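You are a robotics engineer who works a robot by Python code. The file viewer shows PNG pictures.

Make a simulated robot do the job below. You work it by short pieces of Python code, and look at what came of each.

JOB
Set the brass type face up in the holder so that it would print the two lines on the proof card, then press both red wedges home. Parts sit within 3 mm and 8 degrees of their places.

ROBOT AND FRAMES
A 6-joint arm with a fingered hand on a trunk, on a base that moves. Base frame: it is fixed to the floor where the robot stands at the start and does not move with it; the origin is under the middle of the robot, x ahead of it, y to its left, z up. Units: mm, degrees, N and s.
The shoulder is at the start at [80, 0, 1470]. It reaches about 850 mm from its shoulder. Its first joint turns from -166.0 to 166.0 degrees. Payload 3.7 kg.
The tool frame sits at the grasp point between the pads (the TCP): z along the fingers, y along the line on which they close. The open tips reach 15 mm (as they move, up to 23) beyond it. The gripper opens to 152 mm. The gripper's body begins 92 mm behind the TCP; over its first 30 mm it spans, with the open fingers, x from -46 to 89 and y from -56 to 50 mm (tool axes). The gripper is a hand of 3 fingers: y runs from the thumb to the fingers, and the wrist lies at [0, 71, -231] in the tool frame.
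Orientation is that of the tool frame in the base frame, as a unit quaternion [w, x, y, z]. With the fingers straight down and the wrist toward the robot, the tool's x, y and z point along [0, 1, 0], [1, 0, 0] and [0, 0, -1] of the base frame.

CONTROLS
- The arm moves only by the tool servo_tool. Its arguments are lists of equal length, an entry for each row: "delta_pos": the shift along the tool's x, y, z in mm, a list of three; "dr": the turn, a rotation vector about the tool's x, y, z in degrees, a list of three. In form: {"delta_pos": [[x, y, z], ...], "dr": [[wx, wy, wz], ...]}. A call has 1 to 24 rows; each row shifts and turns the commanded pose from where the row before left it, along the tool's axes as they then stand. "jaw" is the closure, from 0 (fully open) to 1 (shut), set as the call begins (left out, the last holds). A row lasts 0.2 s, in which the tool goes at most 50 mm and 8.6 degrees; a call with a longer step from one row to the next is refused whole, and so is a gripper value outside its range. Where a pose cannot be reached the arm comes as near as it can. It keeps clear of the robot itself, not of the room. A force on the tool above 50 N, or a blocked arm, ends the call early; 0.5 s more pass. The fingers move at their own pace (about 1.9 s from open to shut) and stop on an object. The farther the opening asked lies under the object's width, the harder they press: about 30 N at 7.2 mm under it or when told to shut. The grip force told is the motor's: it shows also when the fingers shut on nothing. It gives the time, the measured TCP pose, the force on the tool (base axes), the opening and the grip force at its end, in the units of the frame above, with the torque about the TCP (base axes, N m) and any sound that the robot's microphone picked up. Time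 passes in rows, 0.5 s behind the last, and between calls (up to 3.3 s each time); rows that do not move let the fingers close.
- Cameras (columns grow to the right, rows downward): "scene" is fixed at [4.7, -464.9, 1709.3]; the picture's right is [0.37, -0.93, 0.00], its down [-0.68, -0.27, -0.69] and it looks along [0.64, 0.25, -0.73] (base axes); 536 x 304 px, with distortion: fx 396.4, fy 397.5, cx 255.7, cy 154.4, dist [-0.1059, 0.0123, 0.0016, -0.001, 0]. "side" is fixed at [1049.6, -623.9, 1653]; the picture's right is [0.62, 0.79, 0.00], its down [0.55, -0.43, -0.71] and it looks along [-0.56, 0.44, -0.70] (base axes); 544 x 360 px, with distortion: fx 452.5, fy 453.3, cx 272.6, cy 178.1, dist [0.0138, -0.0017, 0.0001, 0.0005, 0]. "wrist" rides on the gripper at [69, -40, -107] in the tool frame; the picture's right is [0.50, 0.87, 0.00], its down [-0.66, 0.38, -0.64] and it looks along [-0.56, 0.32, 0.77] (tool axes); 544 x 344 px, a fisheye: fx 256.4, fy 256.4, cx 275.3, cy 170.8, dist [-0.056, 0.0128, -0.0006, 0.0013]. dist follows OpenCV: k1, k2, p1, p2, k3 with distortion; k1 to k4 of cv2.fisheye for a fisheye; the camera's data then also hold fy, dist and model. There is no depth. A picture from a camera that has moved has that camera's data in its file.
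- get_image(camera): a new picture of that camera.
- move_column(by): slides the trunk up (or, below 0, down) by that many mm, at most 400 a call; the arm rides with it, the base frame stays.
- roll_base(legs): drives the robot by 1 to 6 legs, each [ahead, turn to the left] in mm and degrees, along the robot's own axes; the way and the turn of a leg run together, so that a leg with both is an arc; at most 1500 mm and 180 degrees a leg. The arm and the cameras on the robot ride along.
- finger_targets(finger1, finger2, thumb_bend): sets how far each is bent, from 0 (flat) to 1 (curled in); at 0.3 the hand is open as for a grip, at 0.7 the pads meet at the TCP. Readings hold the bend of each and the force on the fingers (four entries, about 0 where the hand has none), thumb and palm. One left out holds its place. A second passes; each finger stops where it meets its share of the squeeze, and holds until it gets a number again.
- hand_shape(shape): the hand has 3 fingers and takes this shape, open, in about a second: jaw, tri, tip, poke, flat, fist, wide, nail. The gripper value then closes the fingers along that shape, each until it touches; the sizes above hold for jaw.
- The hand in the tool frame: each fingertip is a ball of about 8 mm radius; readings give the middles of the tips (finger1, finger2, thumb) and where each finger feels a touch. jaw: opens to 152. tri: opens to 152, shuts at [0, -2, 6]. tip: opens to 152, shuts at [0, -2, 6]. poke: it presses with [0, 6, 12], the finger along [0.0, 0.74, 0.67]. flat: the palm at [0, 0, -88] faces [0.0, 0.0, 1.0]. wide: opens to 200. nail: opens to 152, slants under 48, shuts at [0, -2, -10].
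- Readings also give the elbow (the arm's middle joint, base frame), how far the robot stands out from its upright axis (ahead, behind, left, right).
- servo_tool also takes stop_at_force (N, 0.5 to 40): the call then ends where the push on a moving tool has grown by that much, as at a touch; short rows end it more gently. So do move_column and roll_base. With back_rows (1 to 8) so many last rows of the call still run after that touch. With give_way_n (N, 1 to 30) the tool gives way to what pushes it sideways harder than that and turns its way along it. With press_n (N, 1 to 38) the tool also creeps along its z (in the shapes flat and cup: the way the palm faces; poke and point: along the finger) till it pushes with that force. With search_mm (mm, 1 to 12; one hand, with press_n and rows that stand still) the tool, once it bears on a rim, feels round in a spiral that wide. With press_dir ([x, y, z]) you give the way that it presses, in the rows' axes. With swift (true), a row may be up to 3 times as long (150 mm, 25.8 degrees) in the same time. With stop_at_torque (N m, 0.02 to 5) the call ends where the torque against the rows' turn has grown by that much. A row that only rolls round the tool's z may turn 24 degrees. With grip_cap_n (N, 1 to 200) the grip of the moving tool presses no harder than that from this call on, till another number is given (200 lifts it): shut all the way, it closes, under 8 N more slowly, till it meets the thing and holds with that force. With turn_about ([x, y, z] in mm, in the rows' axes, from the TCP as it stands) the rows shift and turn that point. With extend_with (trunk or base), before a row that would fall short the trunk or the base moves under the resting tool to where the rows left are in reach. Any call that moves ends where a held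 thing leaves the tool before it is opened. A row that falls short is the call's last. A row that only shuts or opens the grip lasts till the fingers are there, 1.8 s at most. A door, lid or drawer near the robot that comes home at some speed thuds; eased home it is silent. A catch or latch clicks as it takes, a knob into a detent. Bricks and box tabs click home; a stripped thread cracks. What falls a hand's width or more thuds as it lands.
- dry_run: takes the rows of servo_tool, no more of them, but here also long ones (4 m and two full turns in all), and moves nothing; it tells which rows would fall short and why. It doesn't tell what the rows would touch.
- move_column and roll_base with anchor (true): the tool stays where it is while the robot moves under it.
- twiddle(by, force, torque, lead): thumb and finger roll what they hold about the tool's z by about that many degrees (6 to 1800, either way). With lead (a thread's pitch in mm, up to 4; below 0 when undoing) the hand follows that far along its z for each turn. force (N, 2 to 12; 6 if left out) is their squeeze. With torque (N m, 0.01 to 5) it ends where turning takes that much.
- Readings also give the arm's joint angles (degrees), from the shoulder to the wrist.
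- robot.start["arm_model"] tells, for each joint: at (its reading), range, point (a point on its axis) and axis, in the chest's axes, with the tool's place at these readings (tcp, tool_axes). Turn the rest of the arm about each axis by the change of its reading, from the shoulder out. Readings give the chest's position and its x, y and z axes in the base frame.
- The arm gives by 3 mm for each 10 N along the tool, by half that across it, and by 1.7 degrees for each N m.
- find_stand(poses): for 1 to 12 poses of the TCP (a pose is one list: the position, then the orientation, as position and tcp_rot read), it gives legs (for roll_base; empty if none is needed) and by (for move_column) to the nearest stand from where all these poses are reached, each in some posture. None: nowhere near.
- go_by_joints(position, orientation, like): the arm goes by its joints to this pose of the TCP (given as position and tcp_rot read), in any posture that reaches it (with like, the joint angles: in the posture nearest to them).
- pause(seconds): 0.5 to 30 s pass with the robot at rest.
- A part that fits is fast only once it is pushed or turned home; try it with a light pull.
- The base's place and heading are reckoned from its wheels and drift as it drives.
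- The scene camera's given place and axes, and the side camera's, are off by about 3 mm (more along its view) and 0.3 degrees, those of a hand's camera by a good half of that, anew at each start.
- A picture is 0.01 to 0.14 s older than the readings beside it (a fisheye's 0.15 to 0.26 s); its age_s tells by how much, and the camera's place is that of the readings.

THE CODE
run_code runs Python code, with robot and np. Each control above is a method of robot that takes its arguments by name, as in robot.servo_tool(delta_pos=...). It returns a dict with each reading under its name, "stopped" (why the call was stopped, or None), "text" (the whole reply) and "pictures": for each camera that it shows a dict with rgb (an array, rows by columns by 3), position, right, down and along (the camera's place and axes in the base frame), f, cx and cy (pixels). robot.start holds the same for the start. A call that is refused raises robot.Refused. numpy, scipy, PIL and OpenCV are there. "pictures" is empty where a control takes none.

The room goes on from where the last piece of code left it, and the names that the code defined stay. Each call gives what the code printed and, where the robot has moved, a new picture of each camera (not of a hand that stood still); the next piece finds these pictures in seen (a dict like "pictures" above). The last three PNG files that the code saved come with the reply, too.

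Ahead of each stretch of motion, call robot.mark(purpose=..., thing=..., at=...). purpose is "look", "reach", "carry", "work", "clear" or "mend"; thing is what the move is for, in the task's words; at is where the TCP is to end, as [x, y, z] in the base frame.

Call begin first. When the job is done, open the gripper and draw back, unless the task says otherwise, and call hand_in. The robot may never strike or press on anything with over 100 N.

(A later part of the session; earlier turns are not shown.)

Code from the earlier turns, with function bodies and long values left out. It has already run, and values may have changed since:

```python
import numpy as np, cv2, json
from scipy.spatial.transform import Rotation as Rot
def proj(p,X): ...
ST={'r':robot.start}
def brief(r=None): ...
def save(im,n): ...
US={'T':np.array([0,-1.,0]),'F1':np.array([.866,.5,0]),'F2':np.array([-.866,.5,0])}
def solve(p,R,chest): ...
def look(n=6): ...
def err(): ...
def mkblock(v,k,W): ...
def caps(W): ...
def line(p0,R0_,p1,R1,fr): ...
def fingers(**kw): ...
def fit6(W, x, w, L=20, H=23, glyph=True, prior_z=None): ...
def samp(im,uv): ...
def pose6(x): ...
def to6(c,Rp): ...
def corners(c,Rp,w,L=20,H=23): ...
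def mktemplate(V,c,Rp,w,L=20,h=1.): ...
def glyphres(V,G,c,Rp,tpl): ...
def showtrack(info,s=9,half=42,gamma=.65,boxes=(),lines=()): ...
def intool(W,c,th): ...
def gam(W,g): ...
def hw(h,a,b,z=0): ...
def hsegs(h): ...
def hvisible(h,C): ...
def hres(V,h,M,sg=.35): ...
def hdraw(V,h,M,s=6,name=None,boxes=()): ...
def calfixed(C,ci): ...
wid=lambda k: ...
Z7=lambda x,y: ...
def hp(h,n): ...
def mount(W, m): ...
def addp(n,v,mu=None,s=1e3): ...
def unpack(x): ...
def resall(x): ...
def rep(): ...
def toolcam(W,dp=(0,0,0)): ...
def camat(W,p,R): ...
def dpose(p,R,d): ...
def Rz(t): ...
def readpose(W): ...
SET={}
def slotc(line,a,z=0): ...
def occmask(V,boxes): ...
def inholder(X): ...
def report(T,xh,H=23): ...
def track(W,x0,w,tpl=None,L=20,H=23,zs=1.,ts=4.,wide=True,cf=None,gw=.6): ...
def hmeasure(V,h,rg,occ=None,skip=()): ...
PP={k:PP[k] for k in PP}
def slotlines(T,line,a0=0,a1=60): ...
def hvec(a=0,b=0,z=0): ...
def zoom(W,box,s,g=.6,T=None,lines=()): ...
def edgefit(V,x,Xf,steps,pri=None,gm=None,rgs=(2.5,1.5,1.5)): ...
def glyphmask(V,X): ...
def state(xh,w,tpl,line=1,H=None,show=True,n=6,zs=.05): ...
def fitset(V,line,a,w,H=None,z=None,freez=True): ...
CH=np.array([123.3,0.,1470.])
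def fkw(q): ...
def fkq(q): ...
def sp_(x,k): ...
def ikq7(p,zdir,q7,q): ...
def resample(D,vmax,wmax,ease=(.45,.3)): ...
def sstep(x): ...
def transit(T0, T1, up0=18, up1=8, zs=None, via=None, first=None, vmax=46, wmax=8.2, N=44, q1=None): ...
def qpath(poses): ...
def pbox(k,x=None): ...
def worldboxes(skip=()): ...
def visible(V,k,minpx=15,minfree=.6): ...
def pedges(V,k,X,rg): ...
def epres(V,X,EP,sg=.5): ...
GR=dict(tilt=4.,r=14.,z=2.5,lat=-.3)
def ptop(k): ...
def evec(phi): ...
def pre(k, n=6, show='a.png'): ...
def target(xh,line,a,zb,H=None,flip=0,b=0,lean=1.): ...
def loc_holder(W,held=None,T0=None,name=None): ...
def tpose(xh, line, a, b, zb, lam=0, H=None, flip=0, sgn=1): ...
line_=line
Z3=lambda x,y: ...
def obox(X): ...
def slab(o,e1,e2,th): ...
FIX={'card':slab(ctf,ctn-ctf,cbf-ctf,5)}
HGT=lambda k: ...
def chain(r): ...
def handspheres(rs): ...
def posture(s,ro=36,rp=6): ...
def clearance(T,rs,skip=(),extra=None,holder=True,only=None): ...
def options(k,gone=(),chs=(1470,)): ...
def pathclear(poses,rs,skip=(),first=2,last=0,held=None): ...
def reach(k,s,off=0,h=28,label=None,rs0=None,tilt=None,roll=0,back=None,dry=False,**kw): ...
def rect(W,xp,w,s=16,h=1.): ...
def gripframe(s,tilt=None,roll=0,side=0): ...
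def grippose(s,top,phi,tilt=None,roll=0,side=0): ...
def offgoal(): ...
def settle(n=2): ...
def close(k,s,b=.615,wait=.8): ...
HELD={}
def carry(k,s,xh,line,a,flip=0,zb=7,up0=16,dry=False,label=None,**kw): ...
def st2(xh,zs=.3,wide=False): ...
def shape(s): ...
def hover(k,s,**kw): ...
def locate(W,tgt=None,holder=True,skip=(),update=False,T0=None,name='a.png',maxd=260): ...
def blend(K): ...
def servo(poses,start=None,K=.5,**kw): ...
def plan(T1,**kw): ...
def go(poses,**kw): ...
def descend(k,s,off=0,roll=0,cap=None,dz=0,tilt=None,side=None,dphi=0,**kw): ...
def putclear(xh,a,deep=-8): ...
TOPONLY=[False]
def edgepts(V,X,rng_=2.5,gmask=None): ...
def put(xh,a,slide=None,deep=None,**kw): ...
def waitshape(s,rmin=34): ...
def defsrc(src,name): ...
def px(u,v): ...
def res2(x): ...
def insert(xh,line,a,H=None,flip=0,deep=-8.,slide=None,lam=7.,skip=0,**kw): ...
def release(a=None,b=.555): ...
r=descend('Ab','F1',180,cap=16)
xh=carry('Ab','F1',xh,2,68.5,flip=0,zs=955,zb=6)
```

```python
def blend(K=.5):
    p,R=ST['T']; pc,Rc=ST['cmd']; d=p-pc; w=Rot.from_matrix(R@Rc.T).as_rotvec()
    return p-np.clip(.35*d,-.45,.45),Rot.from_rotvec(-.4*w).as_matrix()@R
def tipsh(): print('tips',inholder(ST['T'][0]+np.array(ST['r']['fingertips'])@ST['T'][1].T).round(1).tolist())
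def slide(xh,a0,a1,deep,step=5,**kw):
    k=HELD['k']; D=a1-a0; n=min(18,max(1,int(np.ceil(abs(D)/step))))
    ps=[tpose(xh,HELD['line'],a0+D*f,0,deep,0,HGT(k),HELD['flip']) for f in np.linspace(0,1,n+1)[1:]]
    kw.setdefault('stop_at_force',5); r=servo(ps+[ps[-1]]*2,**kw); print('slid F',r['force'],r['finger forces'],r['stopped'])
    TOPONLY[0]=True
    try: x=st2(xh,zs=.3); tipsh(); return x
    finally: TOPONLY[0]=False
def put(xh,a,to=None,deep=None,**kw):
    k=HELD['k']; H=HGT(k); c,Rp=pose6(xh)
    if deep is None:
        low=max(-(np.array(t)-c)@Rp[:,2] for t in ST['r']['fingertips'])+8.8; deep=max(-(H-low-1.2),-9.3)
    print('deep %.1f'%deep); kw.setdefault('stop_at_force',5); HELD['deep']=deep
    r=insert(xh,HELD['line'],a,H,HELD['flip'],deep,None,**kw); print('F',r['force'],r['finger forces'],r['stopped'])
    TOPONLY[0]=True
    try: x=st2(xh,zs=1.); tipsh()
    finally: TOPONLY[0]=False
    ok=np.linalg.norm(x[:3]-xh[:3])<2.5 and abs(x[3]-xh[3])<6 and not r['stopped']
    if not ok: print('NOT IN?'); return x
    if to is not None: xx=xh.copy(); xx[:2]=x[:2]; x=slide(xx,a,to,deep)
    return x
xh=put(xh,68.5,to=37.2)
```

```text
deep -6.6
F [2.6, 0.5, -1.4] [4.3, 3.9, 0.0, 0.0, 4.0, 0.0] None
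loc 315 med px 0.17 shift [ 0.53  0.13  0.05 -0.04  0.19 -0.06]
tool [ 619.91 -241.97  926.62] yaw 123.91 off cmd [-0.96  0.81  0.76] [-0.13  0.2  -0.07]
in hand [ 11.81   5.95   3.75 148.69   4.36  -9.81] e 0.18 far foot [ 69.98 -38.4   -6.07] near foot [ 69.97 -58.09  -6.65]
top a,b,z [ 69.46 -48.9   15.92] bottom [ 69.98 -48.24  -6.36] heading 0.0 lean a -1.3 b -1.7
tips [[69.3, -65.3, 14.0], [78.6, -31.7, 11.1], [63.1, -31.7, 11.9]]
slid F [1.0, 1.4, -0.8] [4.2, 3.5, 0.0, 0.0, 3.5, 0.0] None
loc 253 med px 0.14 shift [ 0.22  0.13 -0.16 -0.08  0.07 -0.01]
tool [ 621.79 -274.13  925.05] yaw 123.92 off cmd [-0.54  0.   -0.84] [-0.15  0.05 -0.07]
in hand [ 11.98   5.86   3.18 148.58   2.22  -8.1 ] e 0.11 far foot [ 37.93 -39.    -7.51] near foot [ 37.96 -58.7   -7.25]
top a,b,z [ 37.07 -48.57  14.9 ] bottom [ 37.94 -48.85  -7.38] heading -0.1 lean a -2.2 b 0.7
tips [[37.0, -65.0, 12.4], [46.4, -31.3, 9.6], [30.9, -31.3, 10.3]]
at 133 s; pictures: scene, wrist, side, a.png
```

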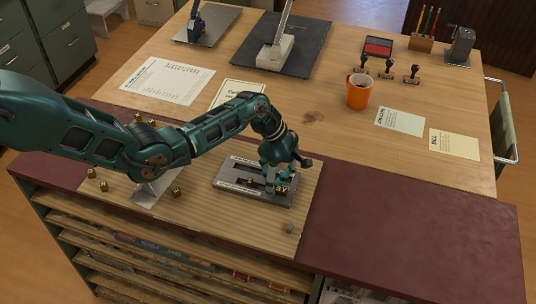

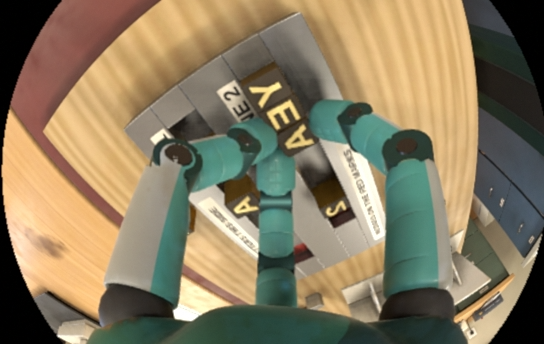

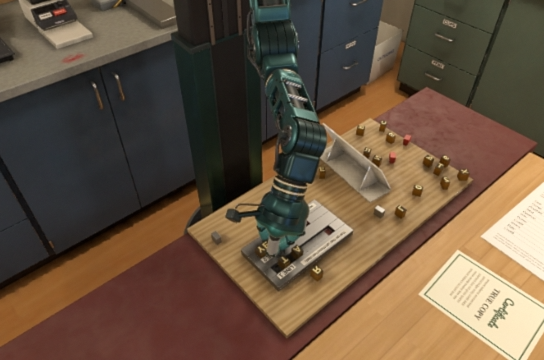

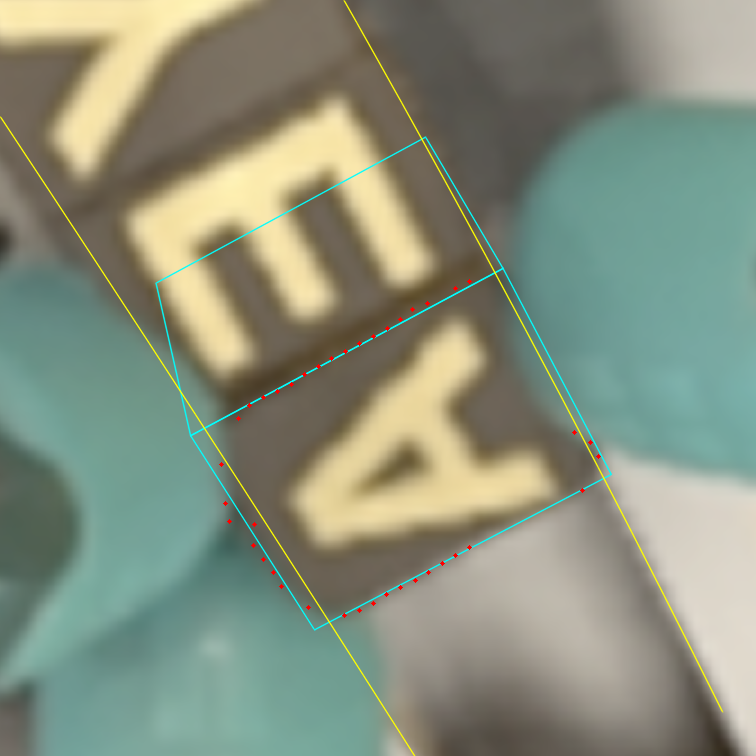

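```python
release(37.3); SET['Ea']=(2,22.7); SET['Y']=(2,7.9)
print(FIX.keys())
options('Rc')
for via,zs in (([[540,-20,1022]],985),([[560,-60,1015],[480,70,1015]],985)):
    ps=reach('Rc','F1',180,rs0=posture('F1'),back=ST['back'],dry=True,zs=zs,via=via)
```

```text
released [0.0, 2.0, 0.0, 0.0, 1.5, 0.0] [[29.9, 17.1, 7.8], [-7.8, 3.5, 5.7], [-0.1, -9.2, 5.9]] [1.7, 0.7, -0.5] []
dict_keys(['card', 'gusset0', 'gusset1', 'holder'])
   Rc T 0 margin,q7 [(-1, 172)] [(25.6, 'U', 'T0'), (31.7, '5', 'T0')]
   Rc F1 180 margin,q7 [(19, -116)] [(11.2, 'U', 'F21'), (34.6, '5', 'T1')]
   Rc F2 0 margin,q7 [(-11, -64)] [(25.6, 'U', 'F20'), (31.7, '5', 'F20')]
   Rc F2 180 margin,q7 [(15, 110)] [(11.2, 'U', 'T1'), (34.6, '5', 'F11')]
   Rc F1 0 margin,q7 [(-15, 57)] [(25.6, 'U', 'F10'), (31.7, '5', 'F10')]
   Rc T 180 margin,q7 [(-32, -4)] [(11.2, 'U', 'F11'), (34.6, '5', 'F21')]
rows 14 q min [ -41.   -1.    0.   60.  -36.  -99. -154.] max [  27.   31.    0.  120.  -22.  -64. -120.] ik err 0.0 max tilt 9 end [ -41.   -1.    0.  110.  -36.  -94. -120.]
path clearance [((3.5, 'card', 'T0'), 9)]
not moved
rows 14 q min [ -41.   -1.    0.   60.  -36. -102. -154.] max [  27.   31.    0.  124.  -22.  -64. -120.] ik err 0.0 max tilt 9 end [ -41.   -1.    0.  110.  -36.  -94. -120.]
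path clearance [((11.5, 'card', 'T0'), 9)]
not moved
at 135 s; pictures: scene, wrist, side
```

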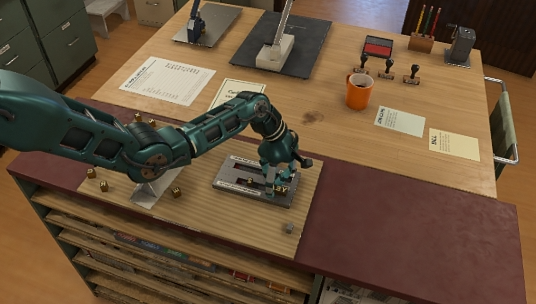

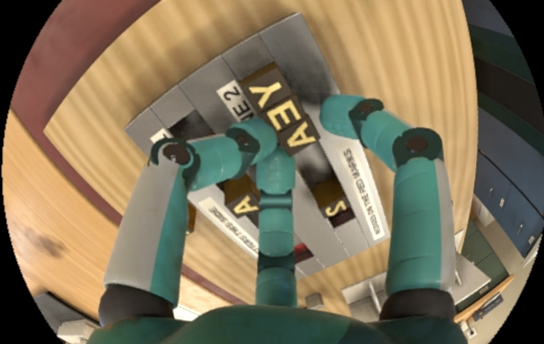

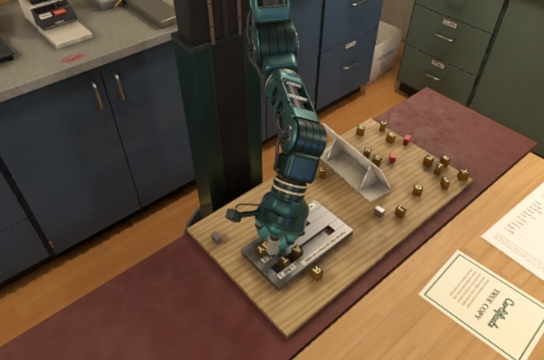

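```python
def reach(k,s,off=0,h=28,label=None,rs0=None,tilt=None,roll=0,back=None,dry=False,dphi=0,**kw):
    T1=grippose(s,ptop(k)+[0,0,h],PP[k][2]+off+dphi,tilt,roll); kw.setdefault('up0',16); T0=ST['T']; ps=[]
    if back is not None: ST['T']=(T0[0]+back*1.4+[0,0,.8],T0[1]); ps=[ST['T']]
    try: ps=(ps+plan(T1,**kw))[:24]
    finally: ST['T']=T0
    assert np.allclose(ps[-1][0],T1[0],atol=.05)
    c=pathclear(ps,rs0 or posture(s),first=3+(back is not None))
    if c<6 or dry: print('not moved'); return ps
    robot.mark(purpose='reach',thing=label or 'brass type '+k[0],at=(T1[0]-[0,0,h]).round(1).tolist())
    r=go(ps); brief(); return ps
ps=reach('Rc','F1',180,rs0=posture('F1'),back=ST['back'],zs=990,via=[[560,-60,1024],[480,70,1024]])
hover('Rc','F1')
```

```text
rows 14 q min [ -41.   -1.    0.   60.  -37. -103. -155.] max [  27.   31.    0.  125.  -22.  -64. -120.] ik err 0.0 max tilt 9 end [ -41.   -1.    0.  110.  -36.  -94. -120.]
path clearance [((14.7, 'Rc', 'F20'), 15)]
t 138.4 pos [468.7, 150.3, 944.9] yaw 152.8 z [-0.06 -0.04 -1.  ] F [0.9, -0.4, 0.1] w 26.8 ff 0.1 stop None
   q [-41.4, -1.1, 0.0, 109.5, -36.2, -94.5, -120.2] tips [[31.9, 18.6, 5.6], [-7.2, 4.2, 6.1], [-0.1, -9.2, 5.9]] bend [0.55, 0.7, 0.7] [0.0, 0.0, 0.1, 0.1, 0.0, 0.1]
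tips [[31.9, 18.6, 5.6], [-7.2, 4.2, 6.1], [-0.1, -9.2, 5.9]]
shift [ 1.17 -1.1   0.59 -0.1  -0.02  0.03] holder pts 0
   P [643.02 183.73   3.83] moved [ 0.2 -0.1  0.3] n 51 e 0.13
   N [565.33  84.27  19.2 ] moved [ 0.2 -0.3  0.1] n 70 e 0.19
   Rc [456.99 140.32  32.78] moved [-0.5  0.1  0.1] n 77 e 0.19
   Rb [529.9   87.77 118.32] moved [-0.3  0.8  3.7] n 44 e 0.11
tool [469.26 149.51 945.29] yaw 152.80 off cmd [-0.08  1.68  0.12] [-0.03  0.13  0.15]
at 139 s; pictures: scene, wrist, side, a.png
```

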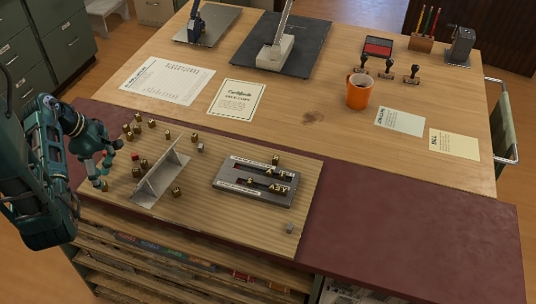

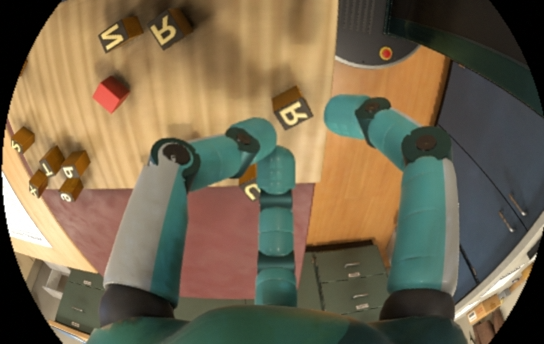

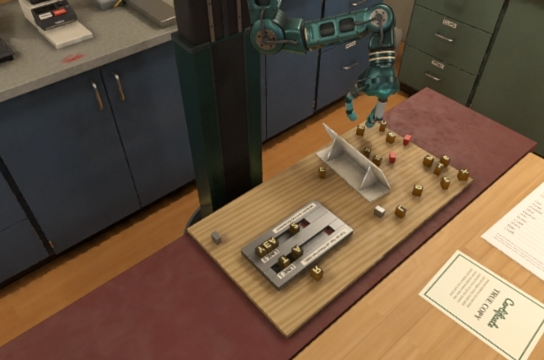

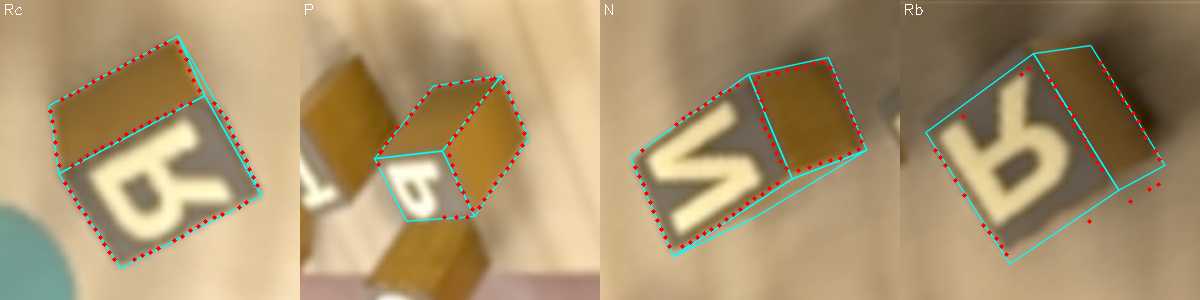

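```python
Wsave={'Rc_hover':(ST['W'],ST['T'])}
W=ST['W']; imw=cv2.resize(W['rgb'][60:125,80:145].astype(np.uint8),None,fx=10,fy=10,interpolation=cv2.INTER_CUBIC)
r=descend('Rc','F1',180,cap=16); print(r['stopped'],r['finger forces'])
pre('Rc'); offgoal()
Wsave['Rc_down']=(ST['W'],ST['T'])
q=proj(camat(ST['W'],*ST['T']),np.array([[580,125.5,905]]))[0].astype(int)
save(np.hstack([imw,cv2.resize(ST['W']['rgb'][q[1]-32:q[1]+33,q[0]-32:q[0]+33].astype(np.uint8),None,fx=10,fy=10,interpolation=cv2.INTER_CUBIC)]),'b.png')
```

```text
None [0.1, 0.1, 0.0, 0.0, 0.0, 0.0]
shift [-0.4  -0.12  0.92 -0.01  0.04 -0.13] holder pts 0
   Rc [456.4  139.98  33.42] moved [-0.6 -0.3  0.6] n 85 e 0.26
tool [468.04 148.53 918.09] yaw 152.59 off cmd [-0.4  -0.12  0.92] [-0.01  0.04 -0.13]
in tool [ 13.17   6.55   3.48 153.21   2.03  -3.49] e 0.23 82
hand off its goal: toward single 0.40, across 0.12, up 0.92
at 141 s; pictures: scene, wrist, side, a.png, b.png
```

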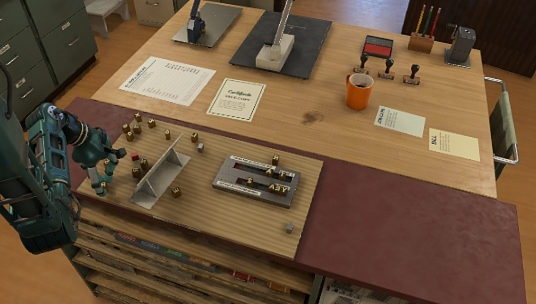

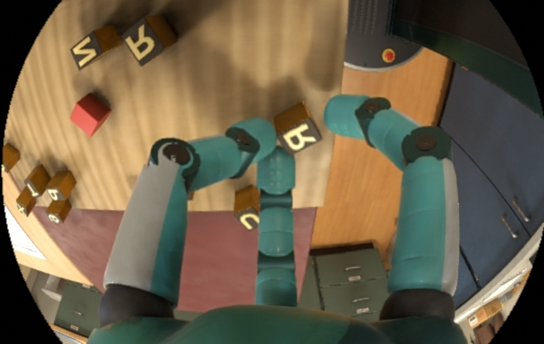

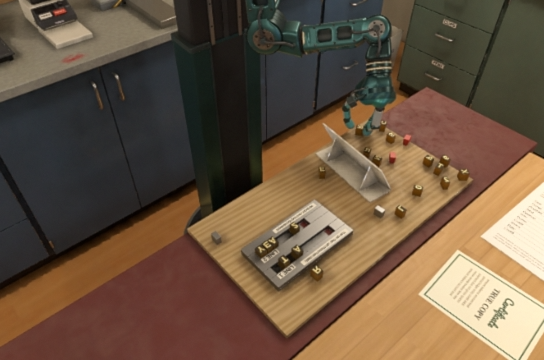

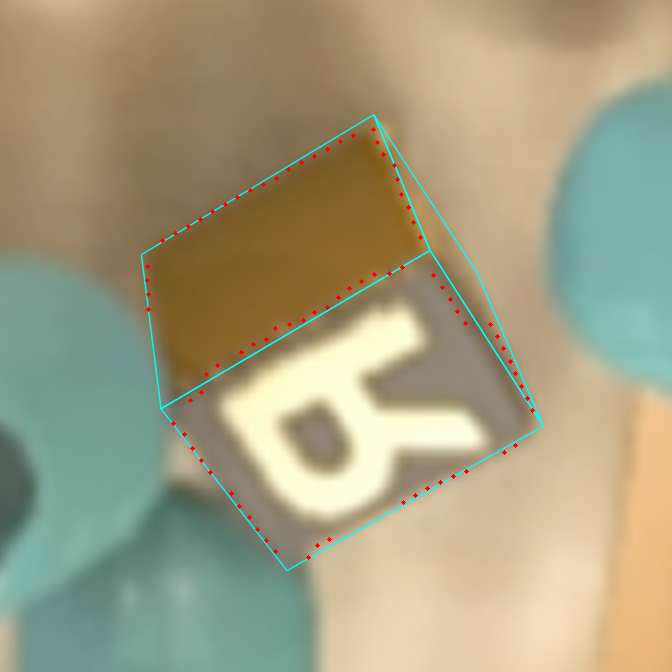

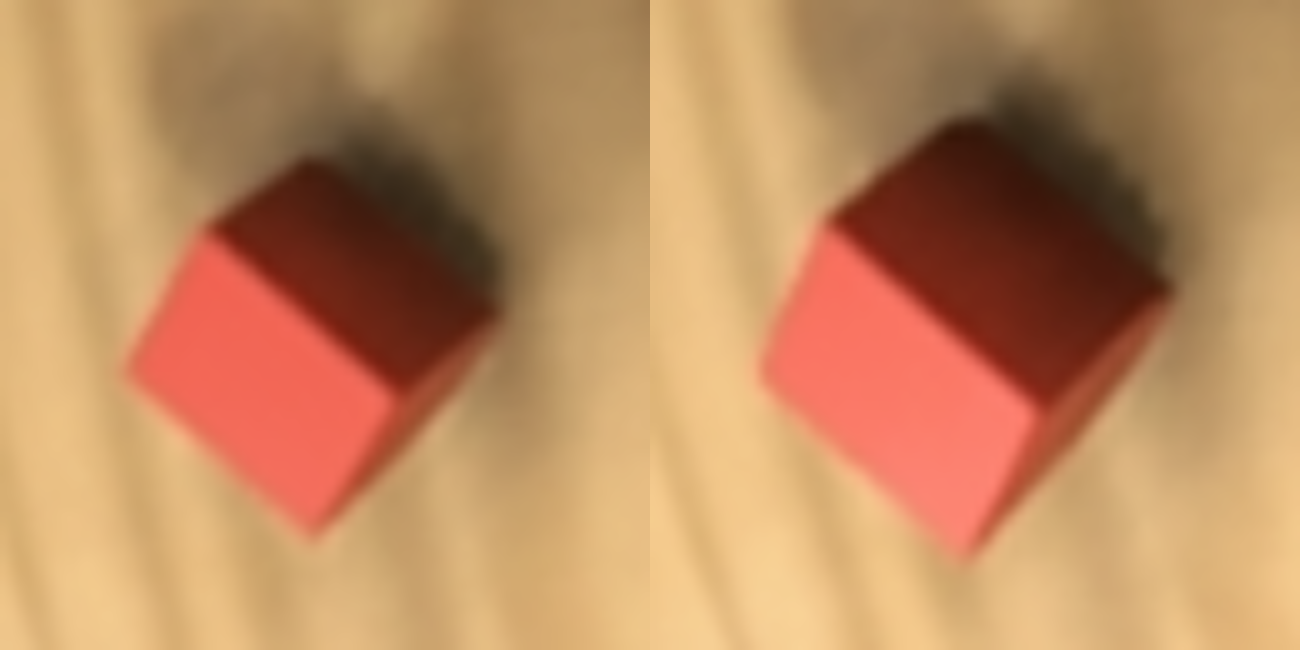

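```python
xh=close('Rc','F1',.63,wait=.5)
_=carry('Rc','F1',xh,2,63,flip=0,dry=True,zs=1000,via=[[480,70,1040],[560,-60,1040]],zb=6)
putclear(xh,63); putclear(xh,52.5)
```

```text
forces [4.8, 2.1, 0.0, 0.1, 4.2, 0.0] tips [[25.5, 14.2, 8.0], [-7.5, 4.1, 6.3], [0.0, -8.1, 5.8]] touch [[19.4, 11.7, 8.2], [-1.5, 4.0, 6.3], [3.8, -3.8, 6.7]]
in hand [ 11.86   6.31   3.78 153.39   2.12  -4.08] g 0.05 e 0.14 60
rows 14 q min [ -42.   -2.    0.   74.  -37. -106. -149.] max [  26.   24.    0.  128.  -23.  -67. -117.] ik err 0.0 max tilt 4 end [  26.   24.    0.   74.  -24.  -67. -142.]
path clearance [((9.0, 'Ab', 'T0'), 14)]
held piece clearance 6
not moved
clear at 63 shut [(2.3, 'Ab', 'T0'), (8.2, 'Aa', 'F20')] open [(2.3, 'Ab', 'T0'), (8.2, 'Aa', 'F20')]
clear at 52.5 shut [(-2.6, 'Ab', 'T0'), (5.3, 'Ea', 'T0')] open [(-2.6, 'Ab', 'T0'), (5.3, 'Ea', 'T0')]
at 142 s; pictures: scene, wrist, side, a.png
```

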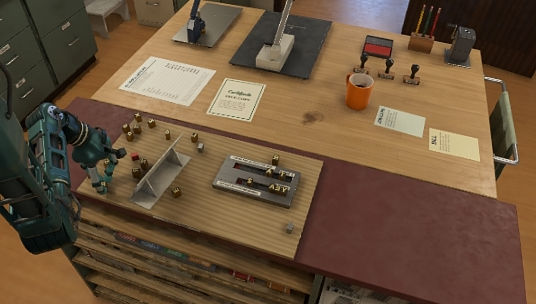

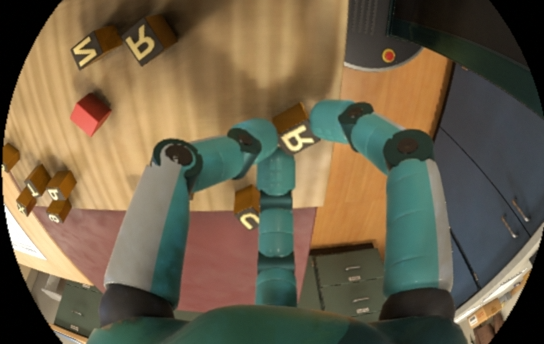

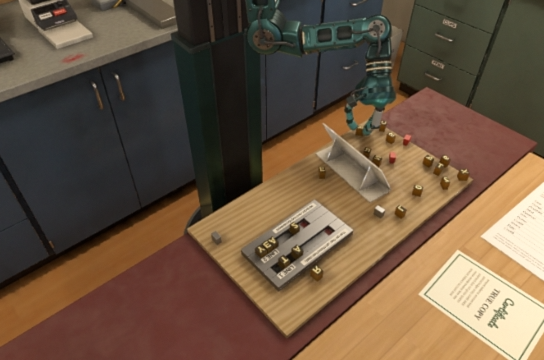

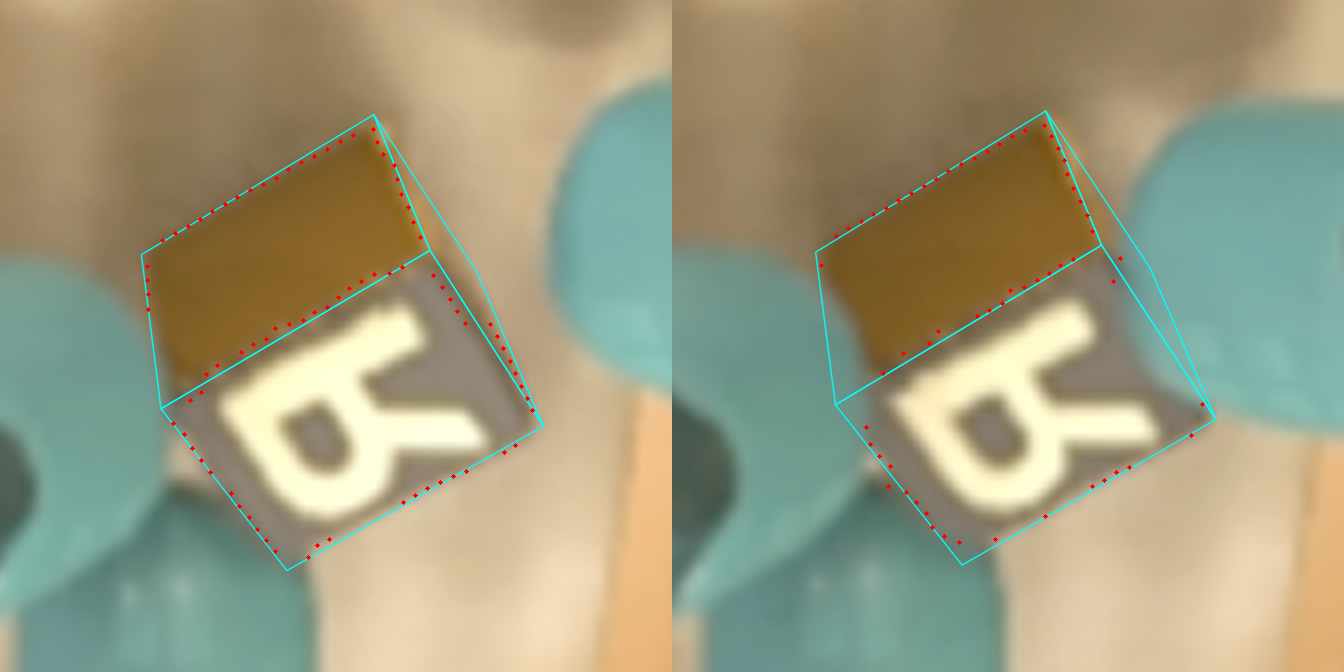

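```python
xh=carry('Rc','F1',xh,2,63,flip=0,zs=1000,via=[[480,70,1040],[560,-60,1040]],zb=6)
putclear(xh,63); tipsh()
```

```text
rows 14 q min [ -42.   -2.    0.   74.  -37. -106. -149.] max [  26.   24.    0.  128.  -23.  -67. -117.] ik err 0.0 max tilt 4 end [  26.   24.    0.   74.  -24.  -67. -142.]
path clearance [((9.0, 'Ab', 'T0'), 14)]
held piece clearance 6
forces [4.2, 2.2, 0.1, 0.0, 4.0, 0.0] tips [[25.5, 14.2, 8.0], [-7.5, 4.1, 6.3], [0.0, -8.1, 5.8]] None
loc 230 med px 0.19 shift [ 0.51  0.17  0.31  0.01  0.08 -0.1 ]
tool [ 621.85 -250.45  940.76] yaw 119.23 off cmd [ 1.01 -0.64  0.16] [ 0.01  0.08 -0.1 ]
in hand [ 11.7    6.2    3.91 152.54   1.62  -5.27] e 0.13 far foot [ 62.52 -36.05   6.61] near foot [ 62.87 -55.71   5.5 ]
top a,b,z [ 62.31 -47.15  28.32] bottom [ 62.69 -45.88   6.06] heading -1.0 lean a -1.0 b -3.3
clear at 63 shut [(2.5, 'Ab', 'T0'), (8.5, 'Aa', 'F20')] open [(2.5, 'Ab', 'T0'), (8.5, 'Aa', 'F20')]
tips [[63.3, -63.2, 24.8], [69.0, -29.1, 25.3], [54.7, -30.4, 25.8]]
at 146 s; pictures: scene, wrist, side, a.png
```

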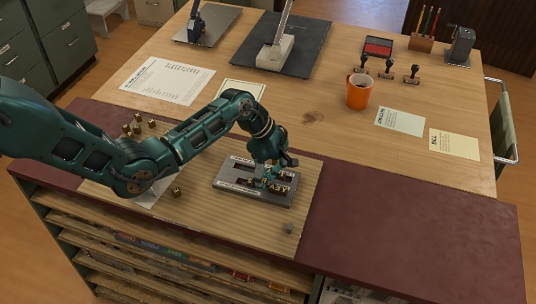

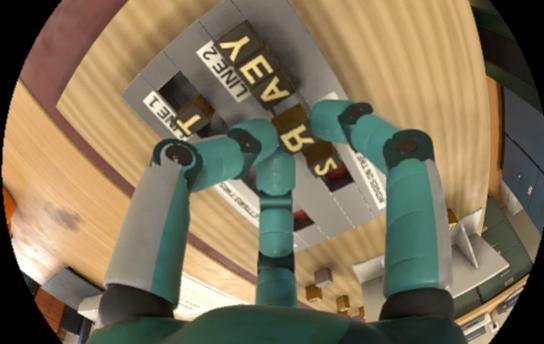

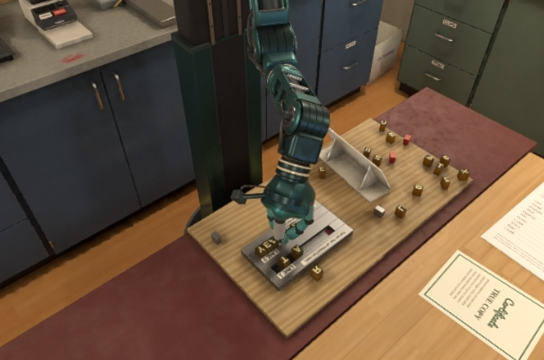

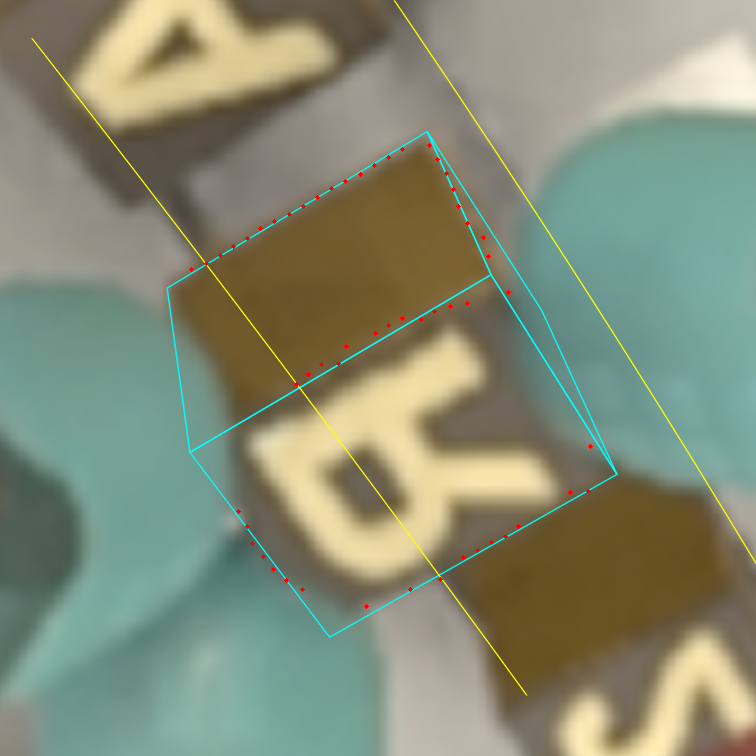

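```python
xh=put(xh,63,to=52.2)
```

```text
deep -8.1
F [-1.8, 0.3, -0.8] [4.1, 1.8, 0.0, 0.0, 2.7, 0.0] None
loc 264 med px 0.21 shift [ 0.27  0.43 -0.04 -0.06  0.2  -0.14]
tool [ 621.61 -250.53  926.43] yaw 120.26 off cmd [ 0.62 -1.01  0.54] [-0.19 -0.11  0.13]
in hand [ 12.06   6.14   3.67 153.67   2.01  -3.46] e 0.13 far foot [ 61.39 -38.49  -7.53] near foot [ 60.95 -58.18  -7.07]
top a,b,z [ 61.71 -47.83  14.99] bottom [ 61.17 -48.34  -7.3 ] heading 1.3 lean a 1.4 b 1.3
tips [[62.6, -63.8, 12.1], [68.9, -29.9, 10.5], [54.6, -30.8, 11.4]]
slid F [0.6, 0.8, -0.3] [4.3, 2.4, 0.1, 0.0, 2.8, 0.0] None
loc 253 med px 0.18 shift [ 0.   -0.34  0.01 -0.04  0.15 -0.1 ]
tool [ 621.75 -260.24  925.25] yaw 120.26 off cmd [-0.24 -0.17 -0.61] [-0.15 -0.22  0.13]
in hand [ 11.61   5.98   3.88 154.36   0.74  -2.37] e 0.24 far foot [ 52.12 -38.94  -9.22] near foot [ 51.45 -58.61  -8.26]
top a,b,z [ 52.07 -47.7   13.53] bottom [ 51.79 -48.77  -8.74] heading 1.9 lean a 0.7 b 2.8
tips [[53.4, -63.5, 10.6], [60.1, -29.7, 9.1], [44.2, -30.5, 9.4]]
at 150 s; pictures: scene, wrist, side, a.png
```

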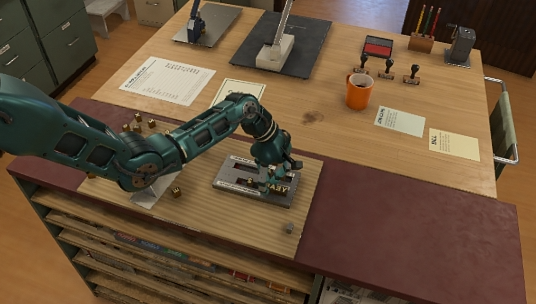

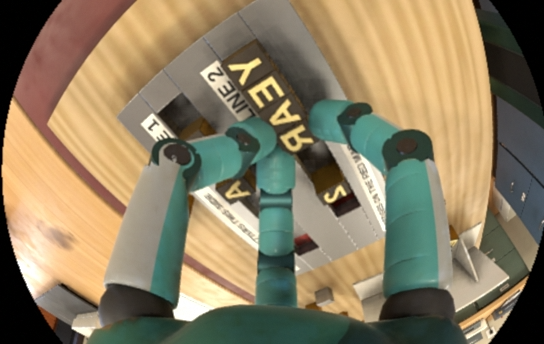

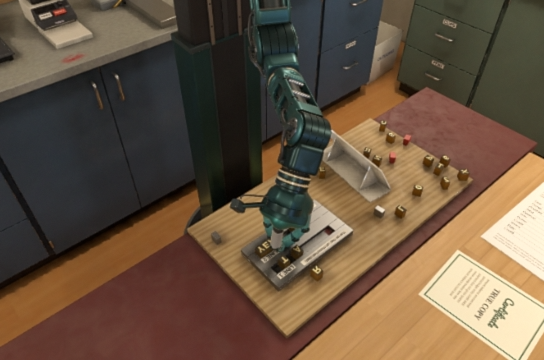

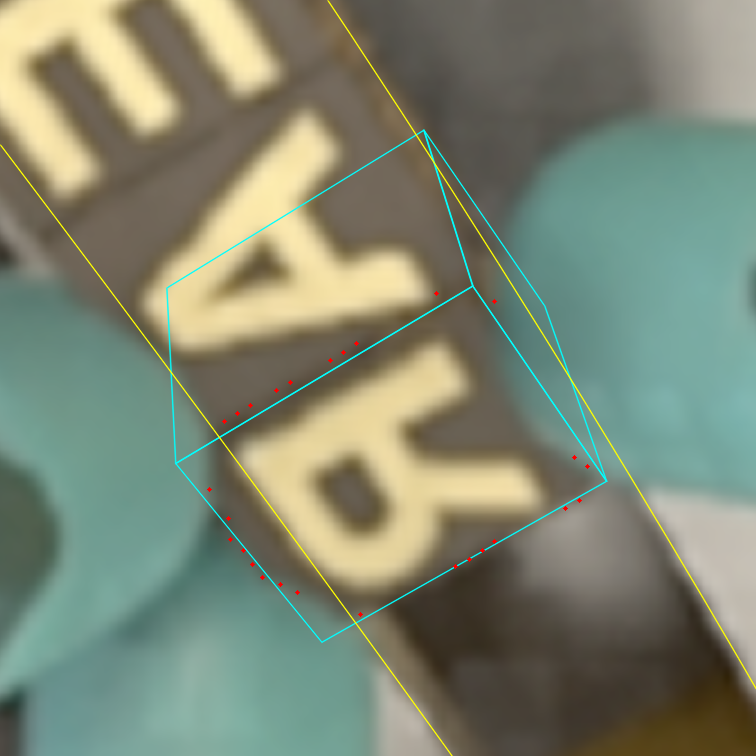

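```python
release(52.0)
options('sp1'); options('sp2'); options('0')
```

```text
released [0.0, 0.0, 0.0, 0.0, 0.0, 0.0] [[31.4, 17.8, 6.1], [-8.5, 4.8, 6.5], [-0.3, -8.8, 6.7]] [0.4, 0.3, 0.2] []
   sp1 T 0 margin,q7 [(9, 160)] [(-12.4, 'card', 'F22'), (15.8, 'L', 'T0')]
   sp1 F1 180 margin,q7 [(35, -119)] [(-1.9, 'L', 'F20'), (18.6, 'card', 'F12')]
   sp1 F2 0 margin,q7 [(9, -65)] [(-12.4, 'card', 'F12'), (15.8, 'L', 'F20')]
   sp1 F2 180 margin,q7 [(21, 94)] [(-1.9, 'L', 'T0'), (18.6, 'card', 'F22')]
   sp1 F1 0 margin,q7 [(0, 40)] [(-12.4, 'card', 'T2'), (15.8, 'L', 'F10')]
   sp1 T 180 margin,q7 [(-99, -9)] [(-1.9, 'L', 'F10'), (18.6, 'card', 'T2')]
   sp2 T 0 margin,q7 [(37, 113)] [(29.1, 'holder', 'T0'), (53.0, 'Y', 'T1')]
   sp2 F1 180 margin,q7 [(7, -162)] [(24.3, 'holder', 'F21'), (42.1, 'Y', 'F21')]
   sp2 F2 0 margin,q7 [(28, -100)] [(29.1, 'holder', 'F20'), (53.0, 'Y', 'F21')]
   sp2 F2 180 margin,q7 [(-99, 59)] [(24.3, 'holder', 'T1'), (42.1, 'Y', 'T1')]
   sp2 F1 0 margin,q7 [(-99, 4)] [(29.1, 'holder', 'F10'), (53.0, 'Y', 'F11')]
   sp2 T 180 margin,q7 [(-99, -34)] [(24.3, 'holder', 'F11'), (42.1, 'Y', 'F11')]
   0 T 0 margin,q7 [(23, 145)] [(25.0, 'card', 'F12'), (33.9, 'L', 'F11')]
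   0 F1 180 margin,q7 [(33, -129)] [(22.7, '2b', 'F21'), (29.1, 'card', 'F10')]
   0 F2 0 margin,q7 [(16, -73)] [(25.0, 'card', 'T2'), (33.9, 'L', 'T1')]
   0 F2 180 margin,q7 [(-99, 77)] [(22.7, '2b', 'T1'), (29.1, 'card', 'F20')]
   0 F1 0 margin,q7 [(-99, 25)] [(25.0, 'card', 'F22'), (33.9, 'L', 'F21')]
   0 T 180 margin,q7 [(-99, -16)] [(22.7, '2b', 'F11'), (29.1, 'card', 'T0')]
at 151 s; pictures: scene, wrist, side
```

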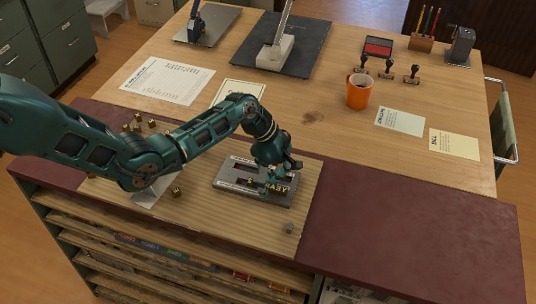

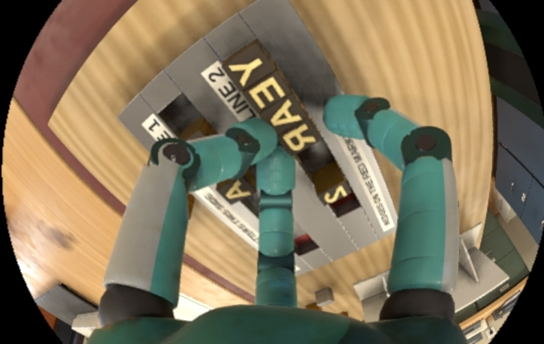

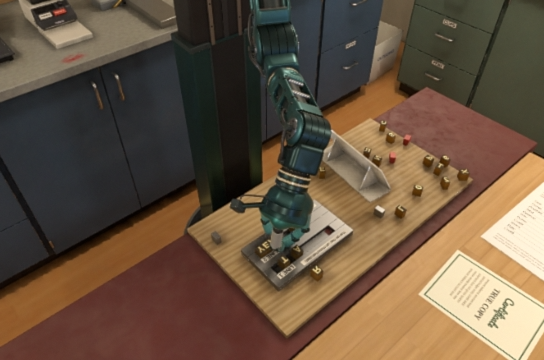

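```python
print(GR)
out=[]
for roll in (-12,-8,-4,0,4,8,12):
  for tilt in (GR['tilt']-5,GR['tilt'],GR['tilt']+5,GR['tilt']+10):
    for dphi in (-6,0):
        T=grippose('F1',ptop('sp1'),PP['sp1'][2]+180+dphi,tilt,roll,-1); cl=clearance(T,posture('F1'),('sp1',))[:2]
        S_,N_=handspheres(posture('F1',28)); X=T[0]+S_[:,:3]@T[1].T
        out.append((cl[0][0],roll,tilt,dphi,cl,round(ptop('sp1')[2]-(X[:,2]-S_[:,3]).min(),1),int(solve(*T,CH)[1])))
for o in sorted(out,key=lambda o:-o[0])[:30]: print(o)
```

```text
{'tilt': 4.0, 'r': 14.0, 'z': 2.5, 'lat': 1.0, 'bias': 0.8}
(5.1, 12, -1.0, -6, [(5.1, 'L', 'F20'), (28.6, 'card', 'F12')], np.float64(14.1), 41)
(3.8, 8, -1.0, -6, [(3.8, 'L', 'F20'), (24.0, 'card', 'F12')], np.float64(13.7), 41)
(3.5, 12, 4.0, -6, [(3.5, 'L', 'F20'), (28.5, 'card', 'F12')], np.float64(15.6), 33)
(3.1, 12, -1.0, 0, [(3.1, 'L', 'F20'), (32.4, 'card', 'F12')], np.float64(14.1), 42)
(2.4, 4, -1.0, -6, [(2.4, 'L', 'F20'), (19.3, 'card', 'F12')], np.float64(13.5), 41)
(2.3, 8, 4.0, -6, [(2.3, 'L', 'F20'), (24.1, 'card', 'F12')], np.float64(15.3), 34)
(2.0, 12, 9.0, -6, [(2.0, 'L', 'F20'), (28.7, 'card', 'F12')], np.float64(17.1), 23)
(1.9, 8, -1.0, 0, [(1.9, 'L', 'F20'), (27.8, 'card', 'F12')], np.float64(13.7), 42)
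(1.6, 12, 4.0, 0, [(1.6, 'L', 'F20'), (32.2, 'card', 'F12')], np.float64(15.6), 34)
(1.1, 0, -1.0, -6, [(1.1, 'L', 'F20'), (14.4, 'card', 'F12')], np.float64(13.6), 40)
(0.9, 4, 4.0, -6, [(0.9, 'L', 'F20'), (19.4, 'card', 'F12')], np.float64(14.9), 33)
(0.6, 4, -1.0, 0, [(0.6, 'L', 'F20'), (23.0, 'card', 'F12')], np.float64(13.5), 43)
(0.6, 8, 9.0, -6, [(0.6, 'L', 'F20'), (24.2, 'card', 'F12')], np.float64(16.8), 23)
(0.3, 8, 4.0, 0, [(0.3, 'L', 'F20'), (27.6, 'card', 'F12')], np.float64(15.3), 35)
(0.1, 12, 14.0, -6, [(0.1, 'L', 'F20'), (28.8, 'card', 'F12')], np.float64(18.5), 6)
(-0.2, 12, 9.0, 0, [(-0.2, 'L', 'F20'), (32.1, 'card', 'F12')], np.float64(17.1), 24)
(-0.6, -4, -1.0, -6, [(-0.6, 'L', 'F20'), (9.3, 'card', 'F12')], np.float64(13.6), 38)
(-0.7, 0, 4.0, -6, [(-0.7, 'L', 'F20'), (14.5, 'card', 'F12')], np.float64(14.5), 32)
(-0.8, 0, -1.0, 0, [(-0.8, 'L', 'F20'), (17.9, 'card', 'F12')], np.float64(13.6), 42)
(-0.9, 4, 9.0, -6, [(-0.9, 'L', 'F20'), (19.6, 'card', 'F12')], np.float64(16.4), 23)
(-1.0, 4, 4.0, 0, [(-1.0, 'L', 'F20'), (22.7, 'card', 'F12')], np.float64(14.9), 35)
(-1.2, 8, 14.0, -6, [(-1.2, 'L', 'F20'), (24.4, 'card', 'F12')], np.float64(18.2), 6)
(-1.4, 8, 9.0, 0, [(-1.4, 'L', 'F20'), (27.5, 'card', 'F12')], np.float64(16.8), 25)
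(-1.9, 12, 14.0, 0, [(-1.9, 'L', 'F20'), (32.1, 'card', 'F12')], np.float64(18.5), 8)
(-2.2, -8, -1.0, -6, [(-2.2, 'L', 'F20'), (4.1, 'card', 'F12')], np.float64(14.0), 36)
(-2.2, -4, -1.0, 0, [(-2.2, 'L', 'F20'), (12.7, 'card', 'F12')], np.float64(13.6), 41)
(-2.2, -4, 4.0, -6, [(-2.2, 'L', 'F20'), (9.7, 'card', 'F12')], np.float64(15.0), 30)
(-2.3, 0, 4.0, 0, [(-2.3, 'L', 'F20'), (17.8, 'card', 'F12')], np.float64(14.5), 35)
(-2.3, 0, 9.0, -6, [(-2.3, 'L', 'F21'), (15.0, 'card', 'F12')], np.float64(16.0), 21)
(-2.8, 4, 9.0, 0, [(-2.8, 'L', 'F20'), (22.8, 'card', 'F12')], np.float64(16.4), 25)
at 151 s; pictures: none, as the robot has not moved
```

```python
def expected(s,off,tilt,roll,side):
    p,R=grippose(s,np.zeros(3),off,tilt,roll,side); x=to6(R.T@(-p),R.T@np.eye(3)); x[:2]-=US[s][:2]*1.0; return x
for roll,tilt in ((10,0),(8,0),(12,-1),(6,-2)):
    xe=expected('F1',180,tilt,roll,-1); HELD.update(k='sp1',s='F1',line=2,flip=0)
    print(roll,tilt,xe)
    for a in (76,65.6): putclear(xe,a,-5); 
    print([solve(*tpose(xe,2,a,0,z,l,HGT('sp1'),0),CH)[1] for a,z,l in((76,20,2.5),(76,0,7),(65,-5,0))])
print(HGT('sp1'),wid('sp1'),ptop('sp1'))
```

```text
10 0 [ 11.66   5.81   2.5  150.     8.66   5.  ]
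clear at 76 shut [(1.1, '2a', 'F20'), (1.9, 'Rc', 'T0')] open [(1.1, '2a', 'F20'), (1.9, 'Rc', 'T0')]
clear at 65.6 shut [(-2.3, 'Rc', 'T0'), (4.3, 'Ab', 'T0')] open [(-2.3, 'Rc', 'T0'), (4.3, 'Ab', 'T0')]
[np.float64(21.749194404875368), np.float64(21.60050653430173), np.float64(22.075718673138)]
8 0 [ 11.66   5.81   2.5  150.     6.93   4.  ]
clear at 76 shut [(1.0, '2a', 'F20'), (2.0, 'Rc', 'T0')] open [(1.0, '2a', 'F20'), (2.0, 'Rc', 'T0')]
clear at 65.6 shut [(-2.3, 'Rc', 'T0'), (4.4, 'Ab', 'T0')] open [(-2.3, 'Rc', 'T0'), (4.4, 'Ab', 'T0')]
[np.float64(22.59993810643249), np.float64(22.80133539036322), np.float64(23.060095671096462)]
12 -1 [ 11.66   5.81   2.5  150.1    9.9    6.85]
clear at 76 shut [(1.1, '2a', 'F20'), (1.9, 'Rc', 'T0')] open [(1.1, '2a', 'F20'), (1.9, 'Rc', 'T0')]
clear at 65.6 shut [(-2.2, 'Rc', 'T0'), (4.1, 'Ab', 'T0')] open [(-2.2, 'Rc', 'T0'), (4.1, 'Ab', 'T0')]
[np.float64(21.033353811341925), np.float64(20.479272398727204), np.float64(21.15426952563115)]
6 -2 [ 11.66   5.81   2.5  150.1    4.2    4.73]
clear at 76 shut [(1.1, '2a', 'F20'), (2.1, 'Rc', 'T0')] open [(1.1, '2a', 'F20'), (2.1, 'Rc', 'T0')]
clear at 65.6 shut [(-2.2, 'Rc', 'T0'), (4.7, 'Ab', 'T0')] open [(-2.2, 'Rc', 'T0'), (4.7, 'Ab', 'T0')]
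[np.float64(23.662100093252377), np.float64(24.115461348061615), np.float64(24.109468226971728)]
19.4 11.8 [679.42 -32.62 912.76]
at 151 s; pictures: none, as the robot has not moved
```

```python
ps=reach('sp1','F1',180,rs0=posture('F1'),back=ST['back'],zs=955,roll=10,tilt=0,dphi=-5,label='space')
hover('sp1','F1')
```

```text
rows 8 q min [   2.   25.    0.   67.  -27.  -78. -143.] max [  26.   28.    0.   76.  -23.  -65. -122.] ik err 0.0 max tilt 10 end [   2.   28.    0.   69.  -23.  -75. -122.]
path clearance [((14.8, 'sp1', 'T0'), 9)]
t 153.8 pos [695.9, -35.6, 945.2] yaw 124.0 z [-0.01  0.18 -0.98] F [0.4, 0.3, -0.5] w 26.4 ff 0.1 stop None
   q [2.3, 28.0, 0.0, 69.2, -22.9, -75.3, -122.6] tips [[31.4, 17.8, 6.1], [-8.5, 4.8, 6.5], [-0.3, -8.8, 6.7]] bend [0.55, 0.7, 0.7] [0.1, 0.0, 0.0, 0.1, 0.0, 0.1]
tips [[31.4, 17.8, 6.1], [-8.5, 4.8, 6.5], [-0.3, -8.8, 6.7]]
shift [ 0.08  0.28  0.53 -0.04 -0.01 -0.03] holder pts 0
   0 [690.54  82.93  32.91] moved [-0.1  0.2  0.4] n 46 e 0.19
   sp1 [679.47 -32.89   9.03] moved [ 0.  -0.3  0.2] n 77 e 0.10
tool [696.19 -35.1  945.51] yaw 124.13 off cmd [ 2.78 -2.98  2.29] [ 0.14 -0.11 -0.12]
at 154 s; pictures: scene, wrist, side, a.png
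```

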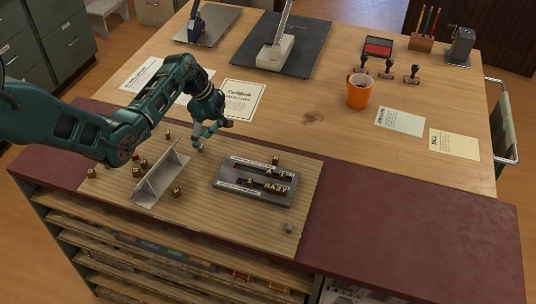

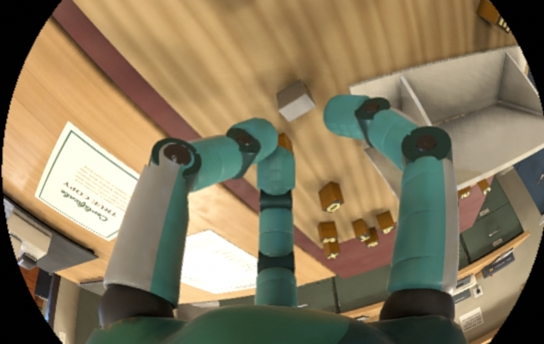

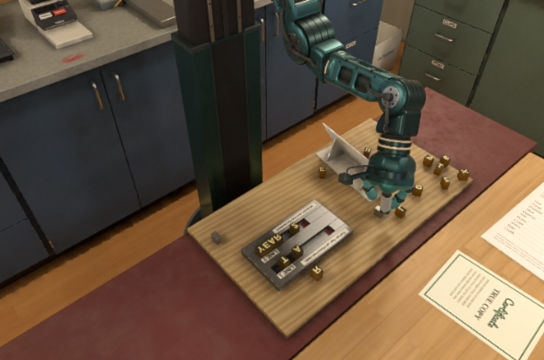

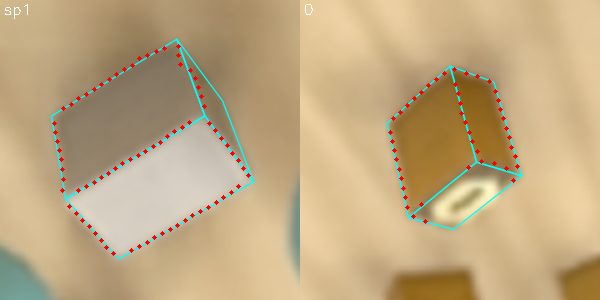

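```python
def descend(k,s,off=0,roll=0,cap=None,dz=0,tilt=None,side=None,dphi=0,stage=0,**kw):
    side=(1 if off==0 else -1) if side is None else side; cap=cap or (8 if s=='T' else 16)
    phi=PP[k][2]+off+dphi; pg,Rg=grippose(s,ptop(k)+[0,0,dz],phi,tilt,roll,side); e=evec(phi); p,R=ST['T']; h=p[2]-pg[2]; ST['goal']=(pg,Rg); ST['e']=e
    mid=pg+[0,0,min(14,h*.55)]-e*1.2
    if stage==1: return servo(line_(p,R,mid,Rg,[.45,1])+[(mid,Rg)]*2,grip_cap_n=cap,**kw)
    poses=(line_(p,R,mid,Rg,[.45,1]) if stage==0 else [(pg+[0,0,9.5]-e*1.2,Rg)])+[(pg+[0,0,5]-e*1.,Rg),(pg+[0,0,1.4]-e*.5,Rg)]+[(pg,Rg)]*4
    return servo(poses,grip_cap_n=cap,**kw)
print(ST['r']['text'])
kw=dict(roll=10,tilt=0,dphi=-5)
r=descend('sp1','F1',180,stage=1,**kw)
W=look(6); T=locate(W,'sp1',update=False); err()
```

```text
time: 154.3
position: [695.7, -36.0, 945.2]
tcp_rot: [0.021, -0.289, 0.953, 0.087]
force: [-0.5, -0.1, -0.7]
mean force: [-0.12, 0.1, 0.28]
wrist_torque: [-0.04, -0.02, -0.03]
gripper_width: 26.4
finger_force: 0.1
shape: fingers
bend: [0.55, 0.7, 0.7]
finger forces: [0.0, 0.0, 0.0, 0.1, 0.0, 0.1]
fingertips: [[31.4, 17.8, 6.1], [-8.5, 4.8, 6.5], [-0.3, -8.8, 6.7]]
joint angles: [2.3, 28.0, 0.0, 69.2, -22.9, -75.3, -122.6]
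elbow: [396.3, -7.7, 1184.3]
trunk travel left (down, up): [-830.0, 10.0]
robot x, y, heading: [123.5, -2.5, 0.1]
stands out: [624.0, 268.0, 304.0, 304.0]
chest position: [122.4, -0.4, 1470.4]
chest axes: [[1.0, 0.0008, 0.0001], [-0.0008, 1.0, 0.0001], [-0.0001, -0.0001, 1.0]]
shift [ 1.37 -0.48  0.89 -0.02 -0.02 -0.01] holder pts 0
   0 [690.6   82.88  33.19] moved [0.  0.2 0.7] n 52 e 0.16
   sp1 [679.37 -32.97   8.95] moved [-0.1 -0.1 -0.1] n 84 e 0.13
tool [692.95 -31.07 929.07] yaw 124.59 off cmd [-1.65  0.39 -0.29] [ 0.18 -0.07  0.15]
at 155 s; pictures: scene, wrist, side, a.png
```

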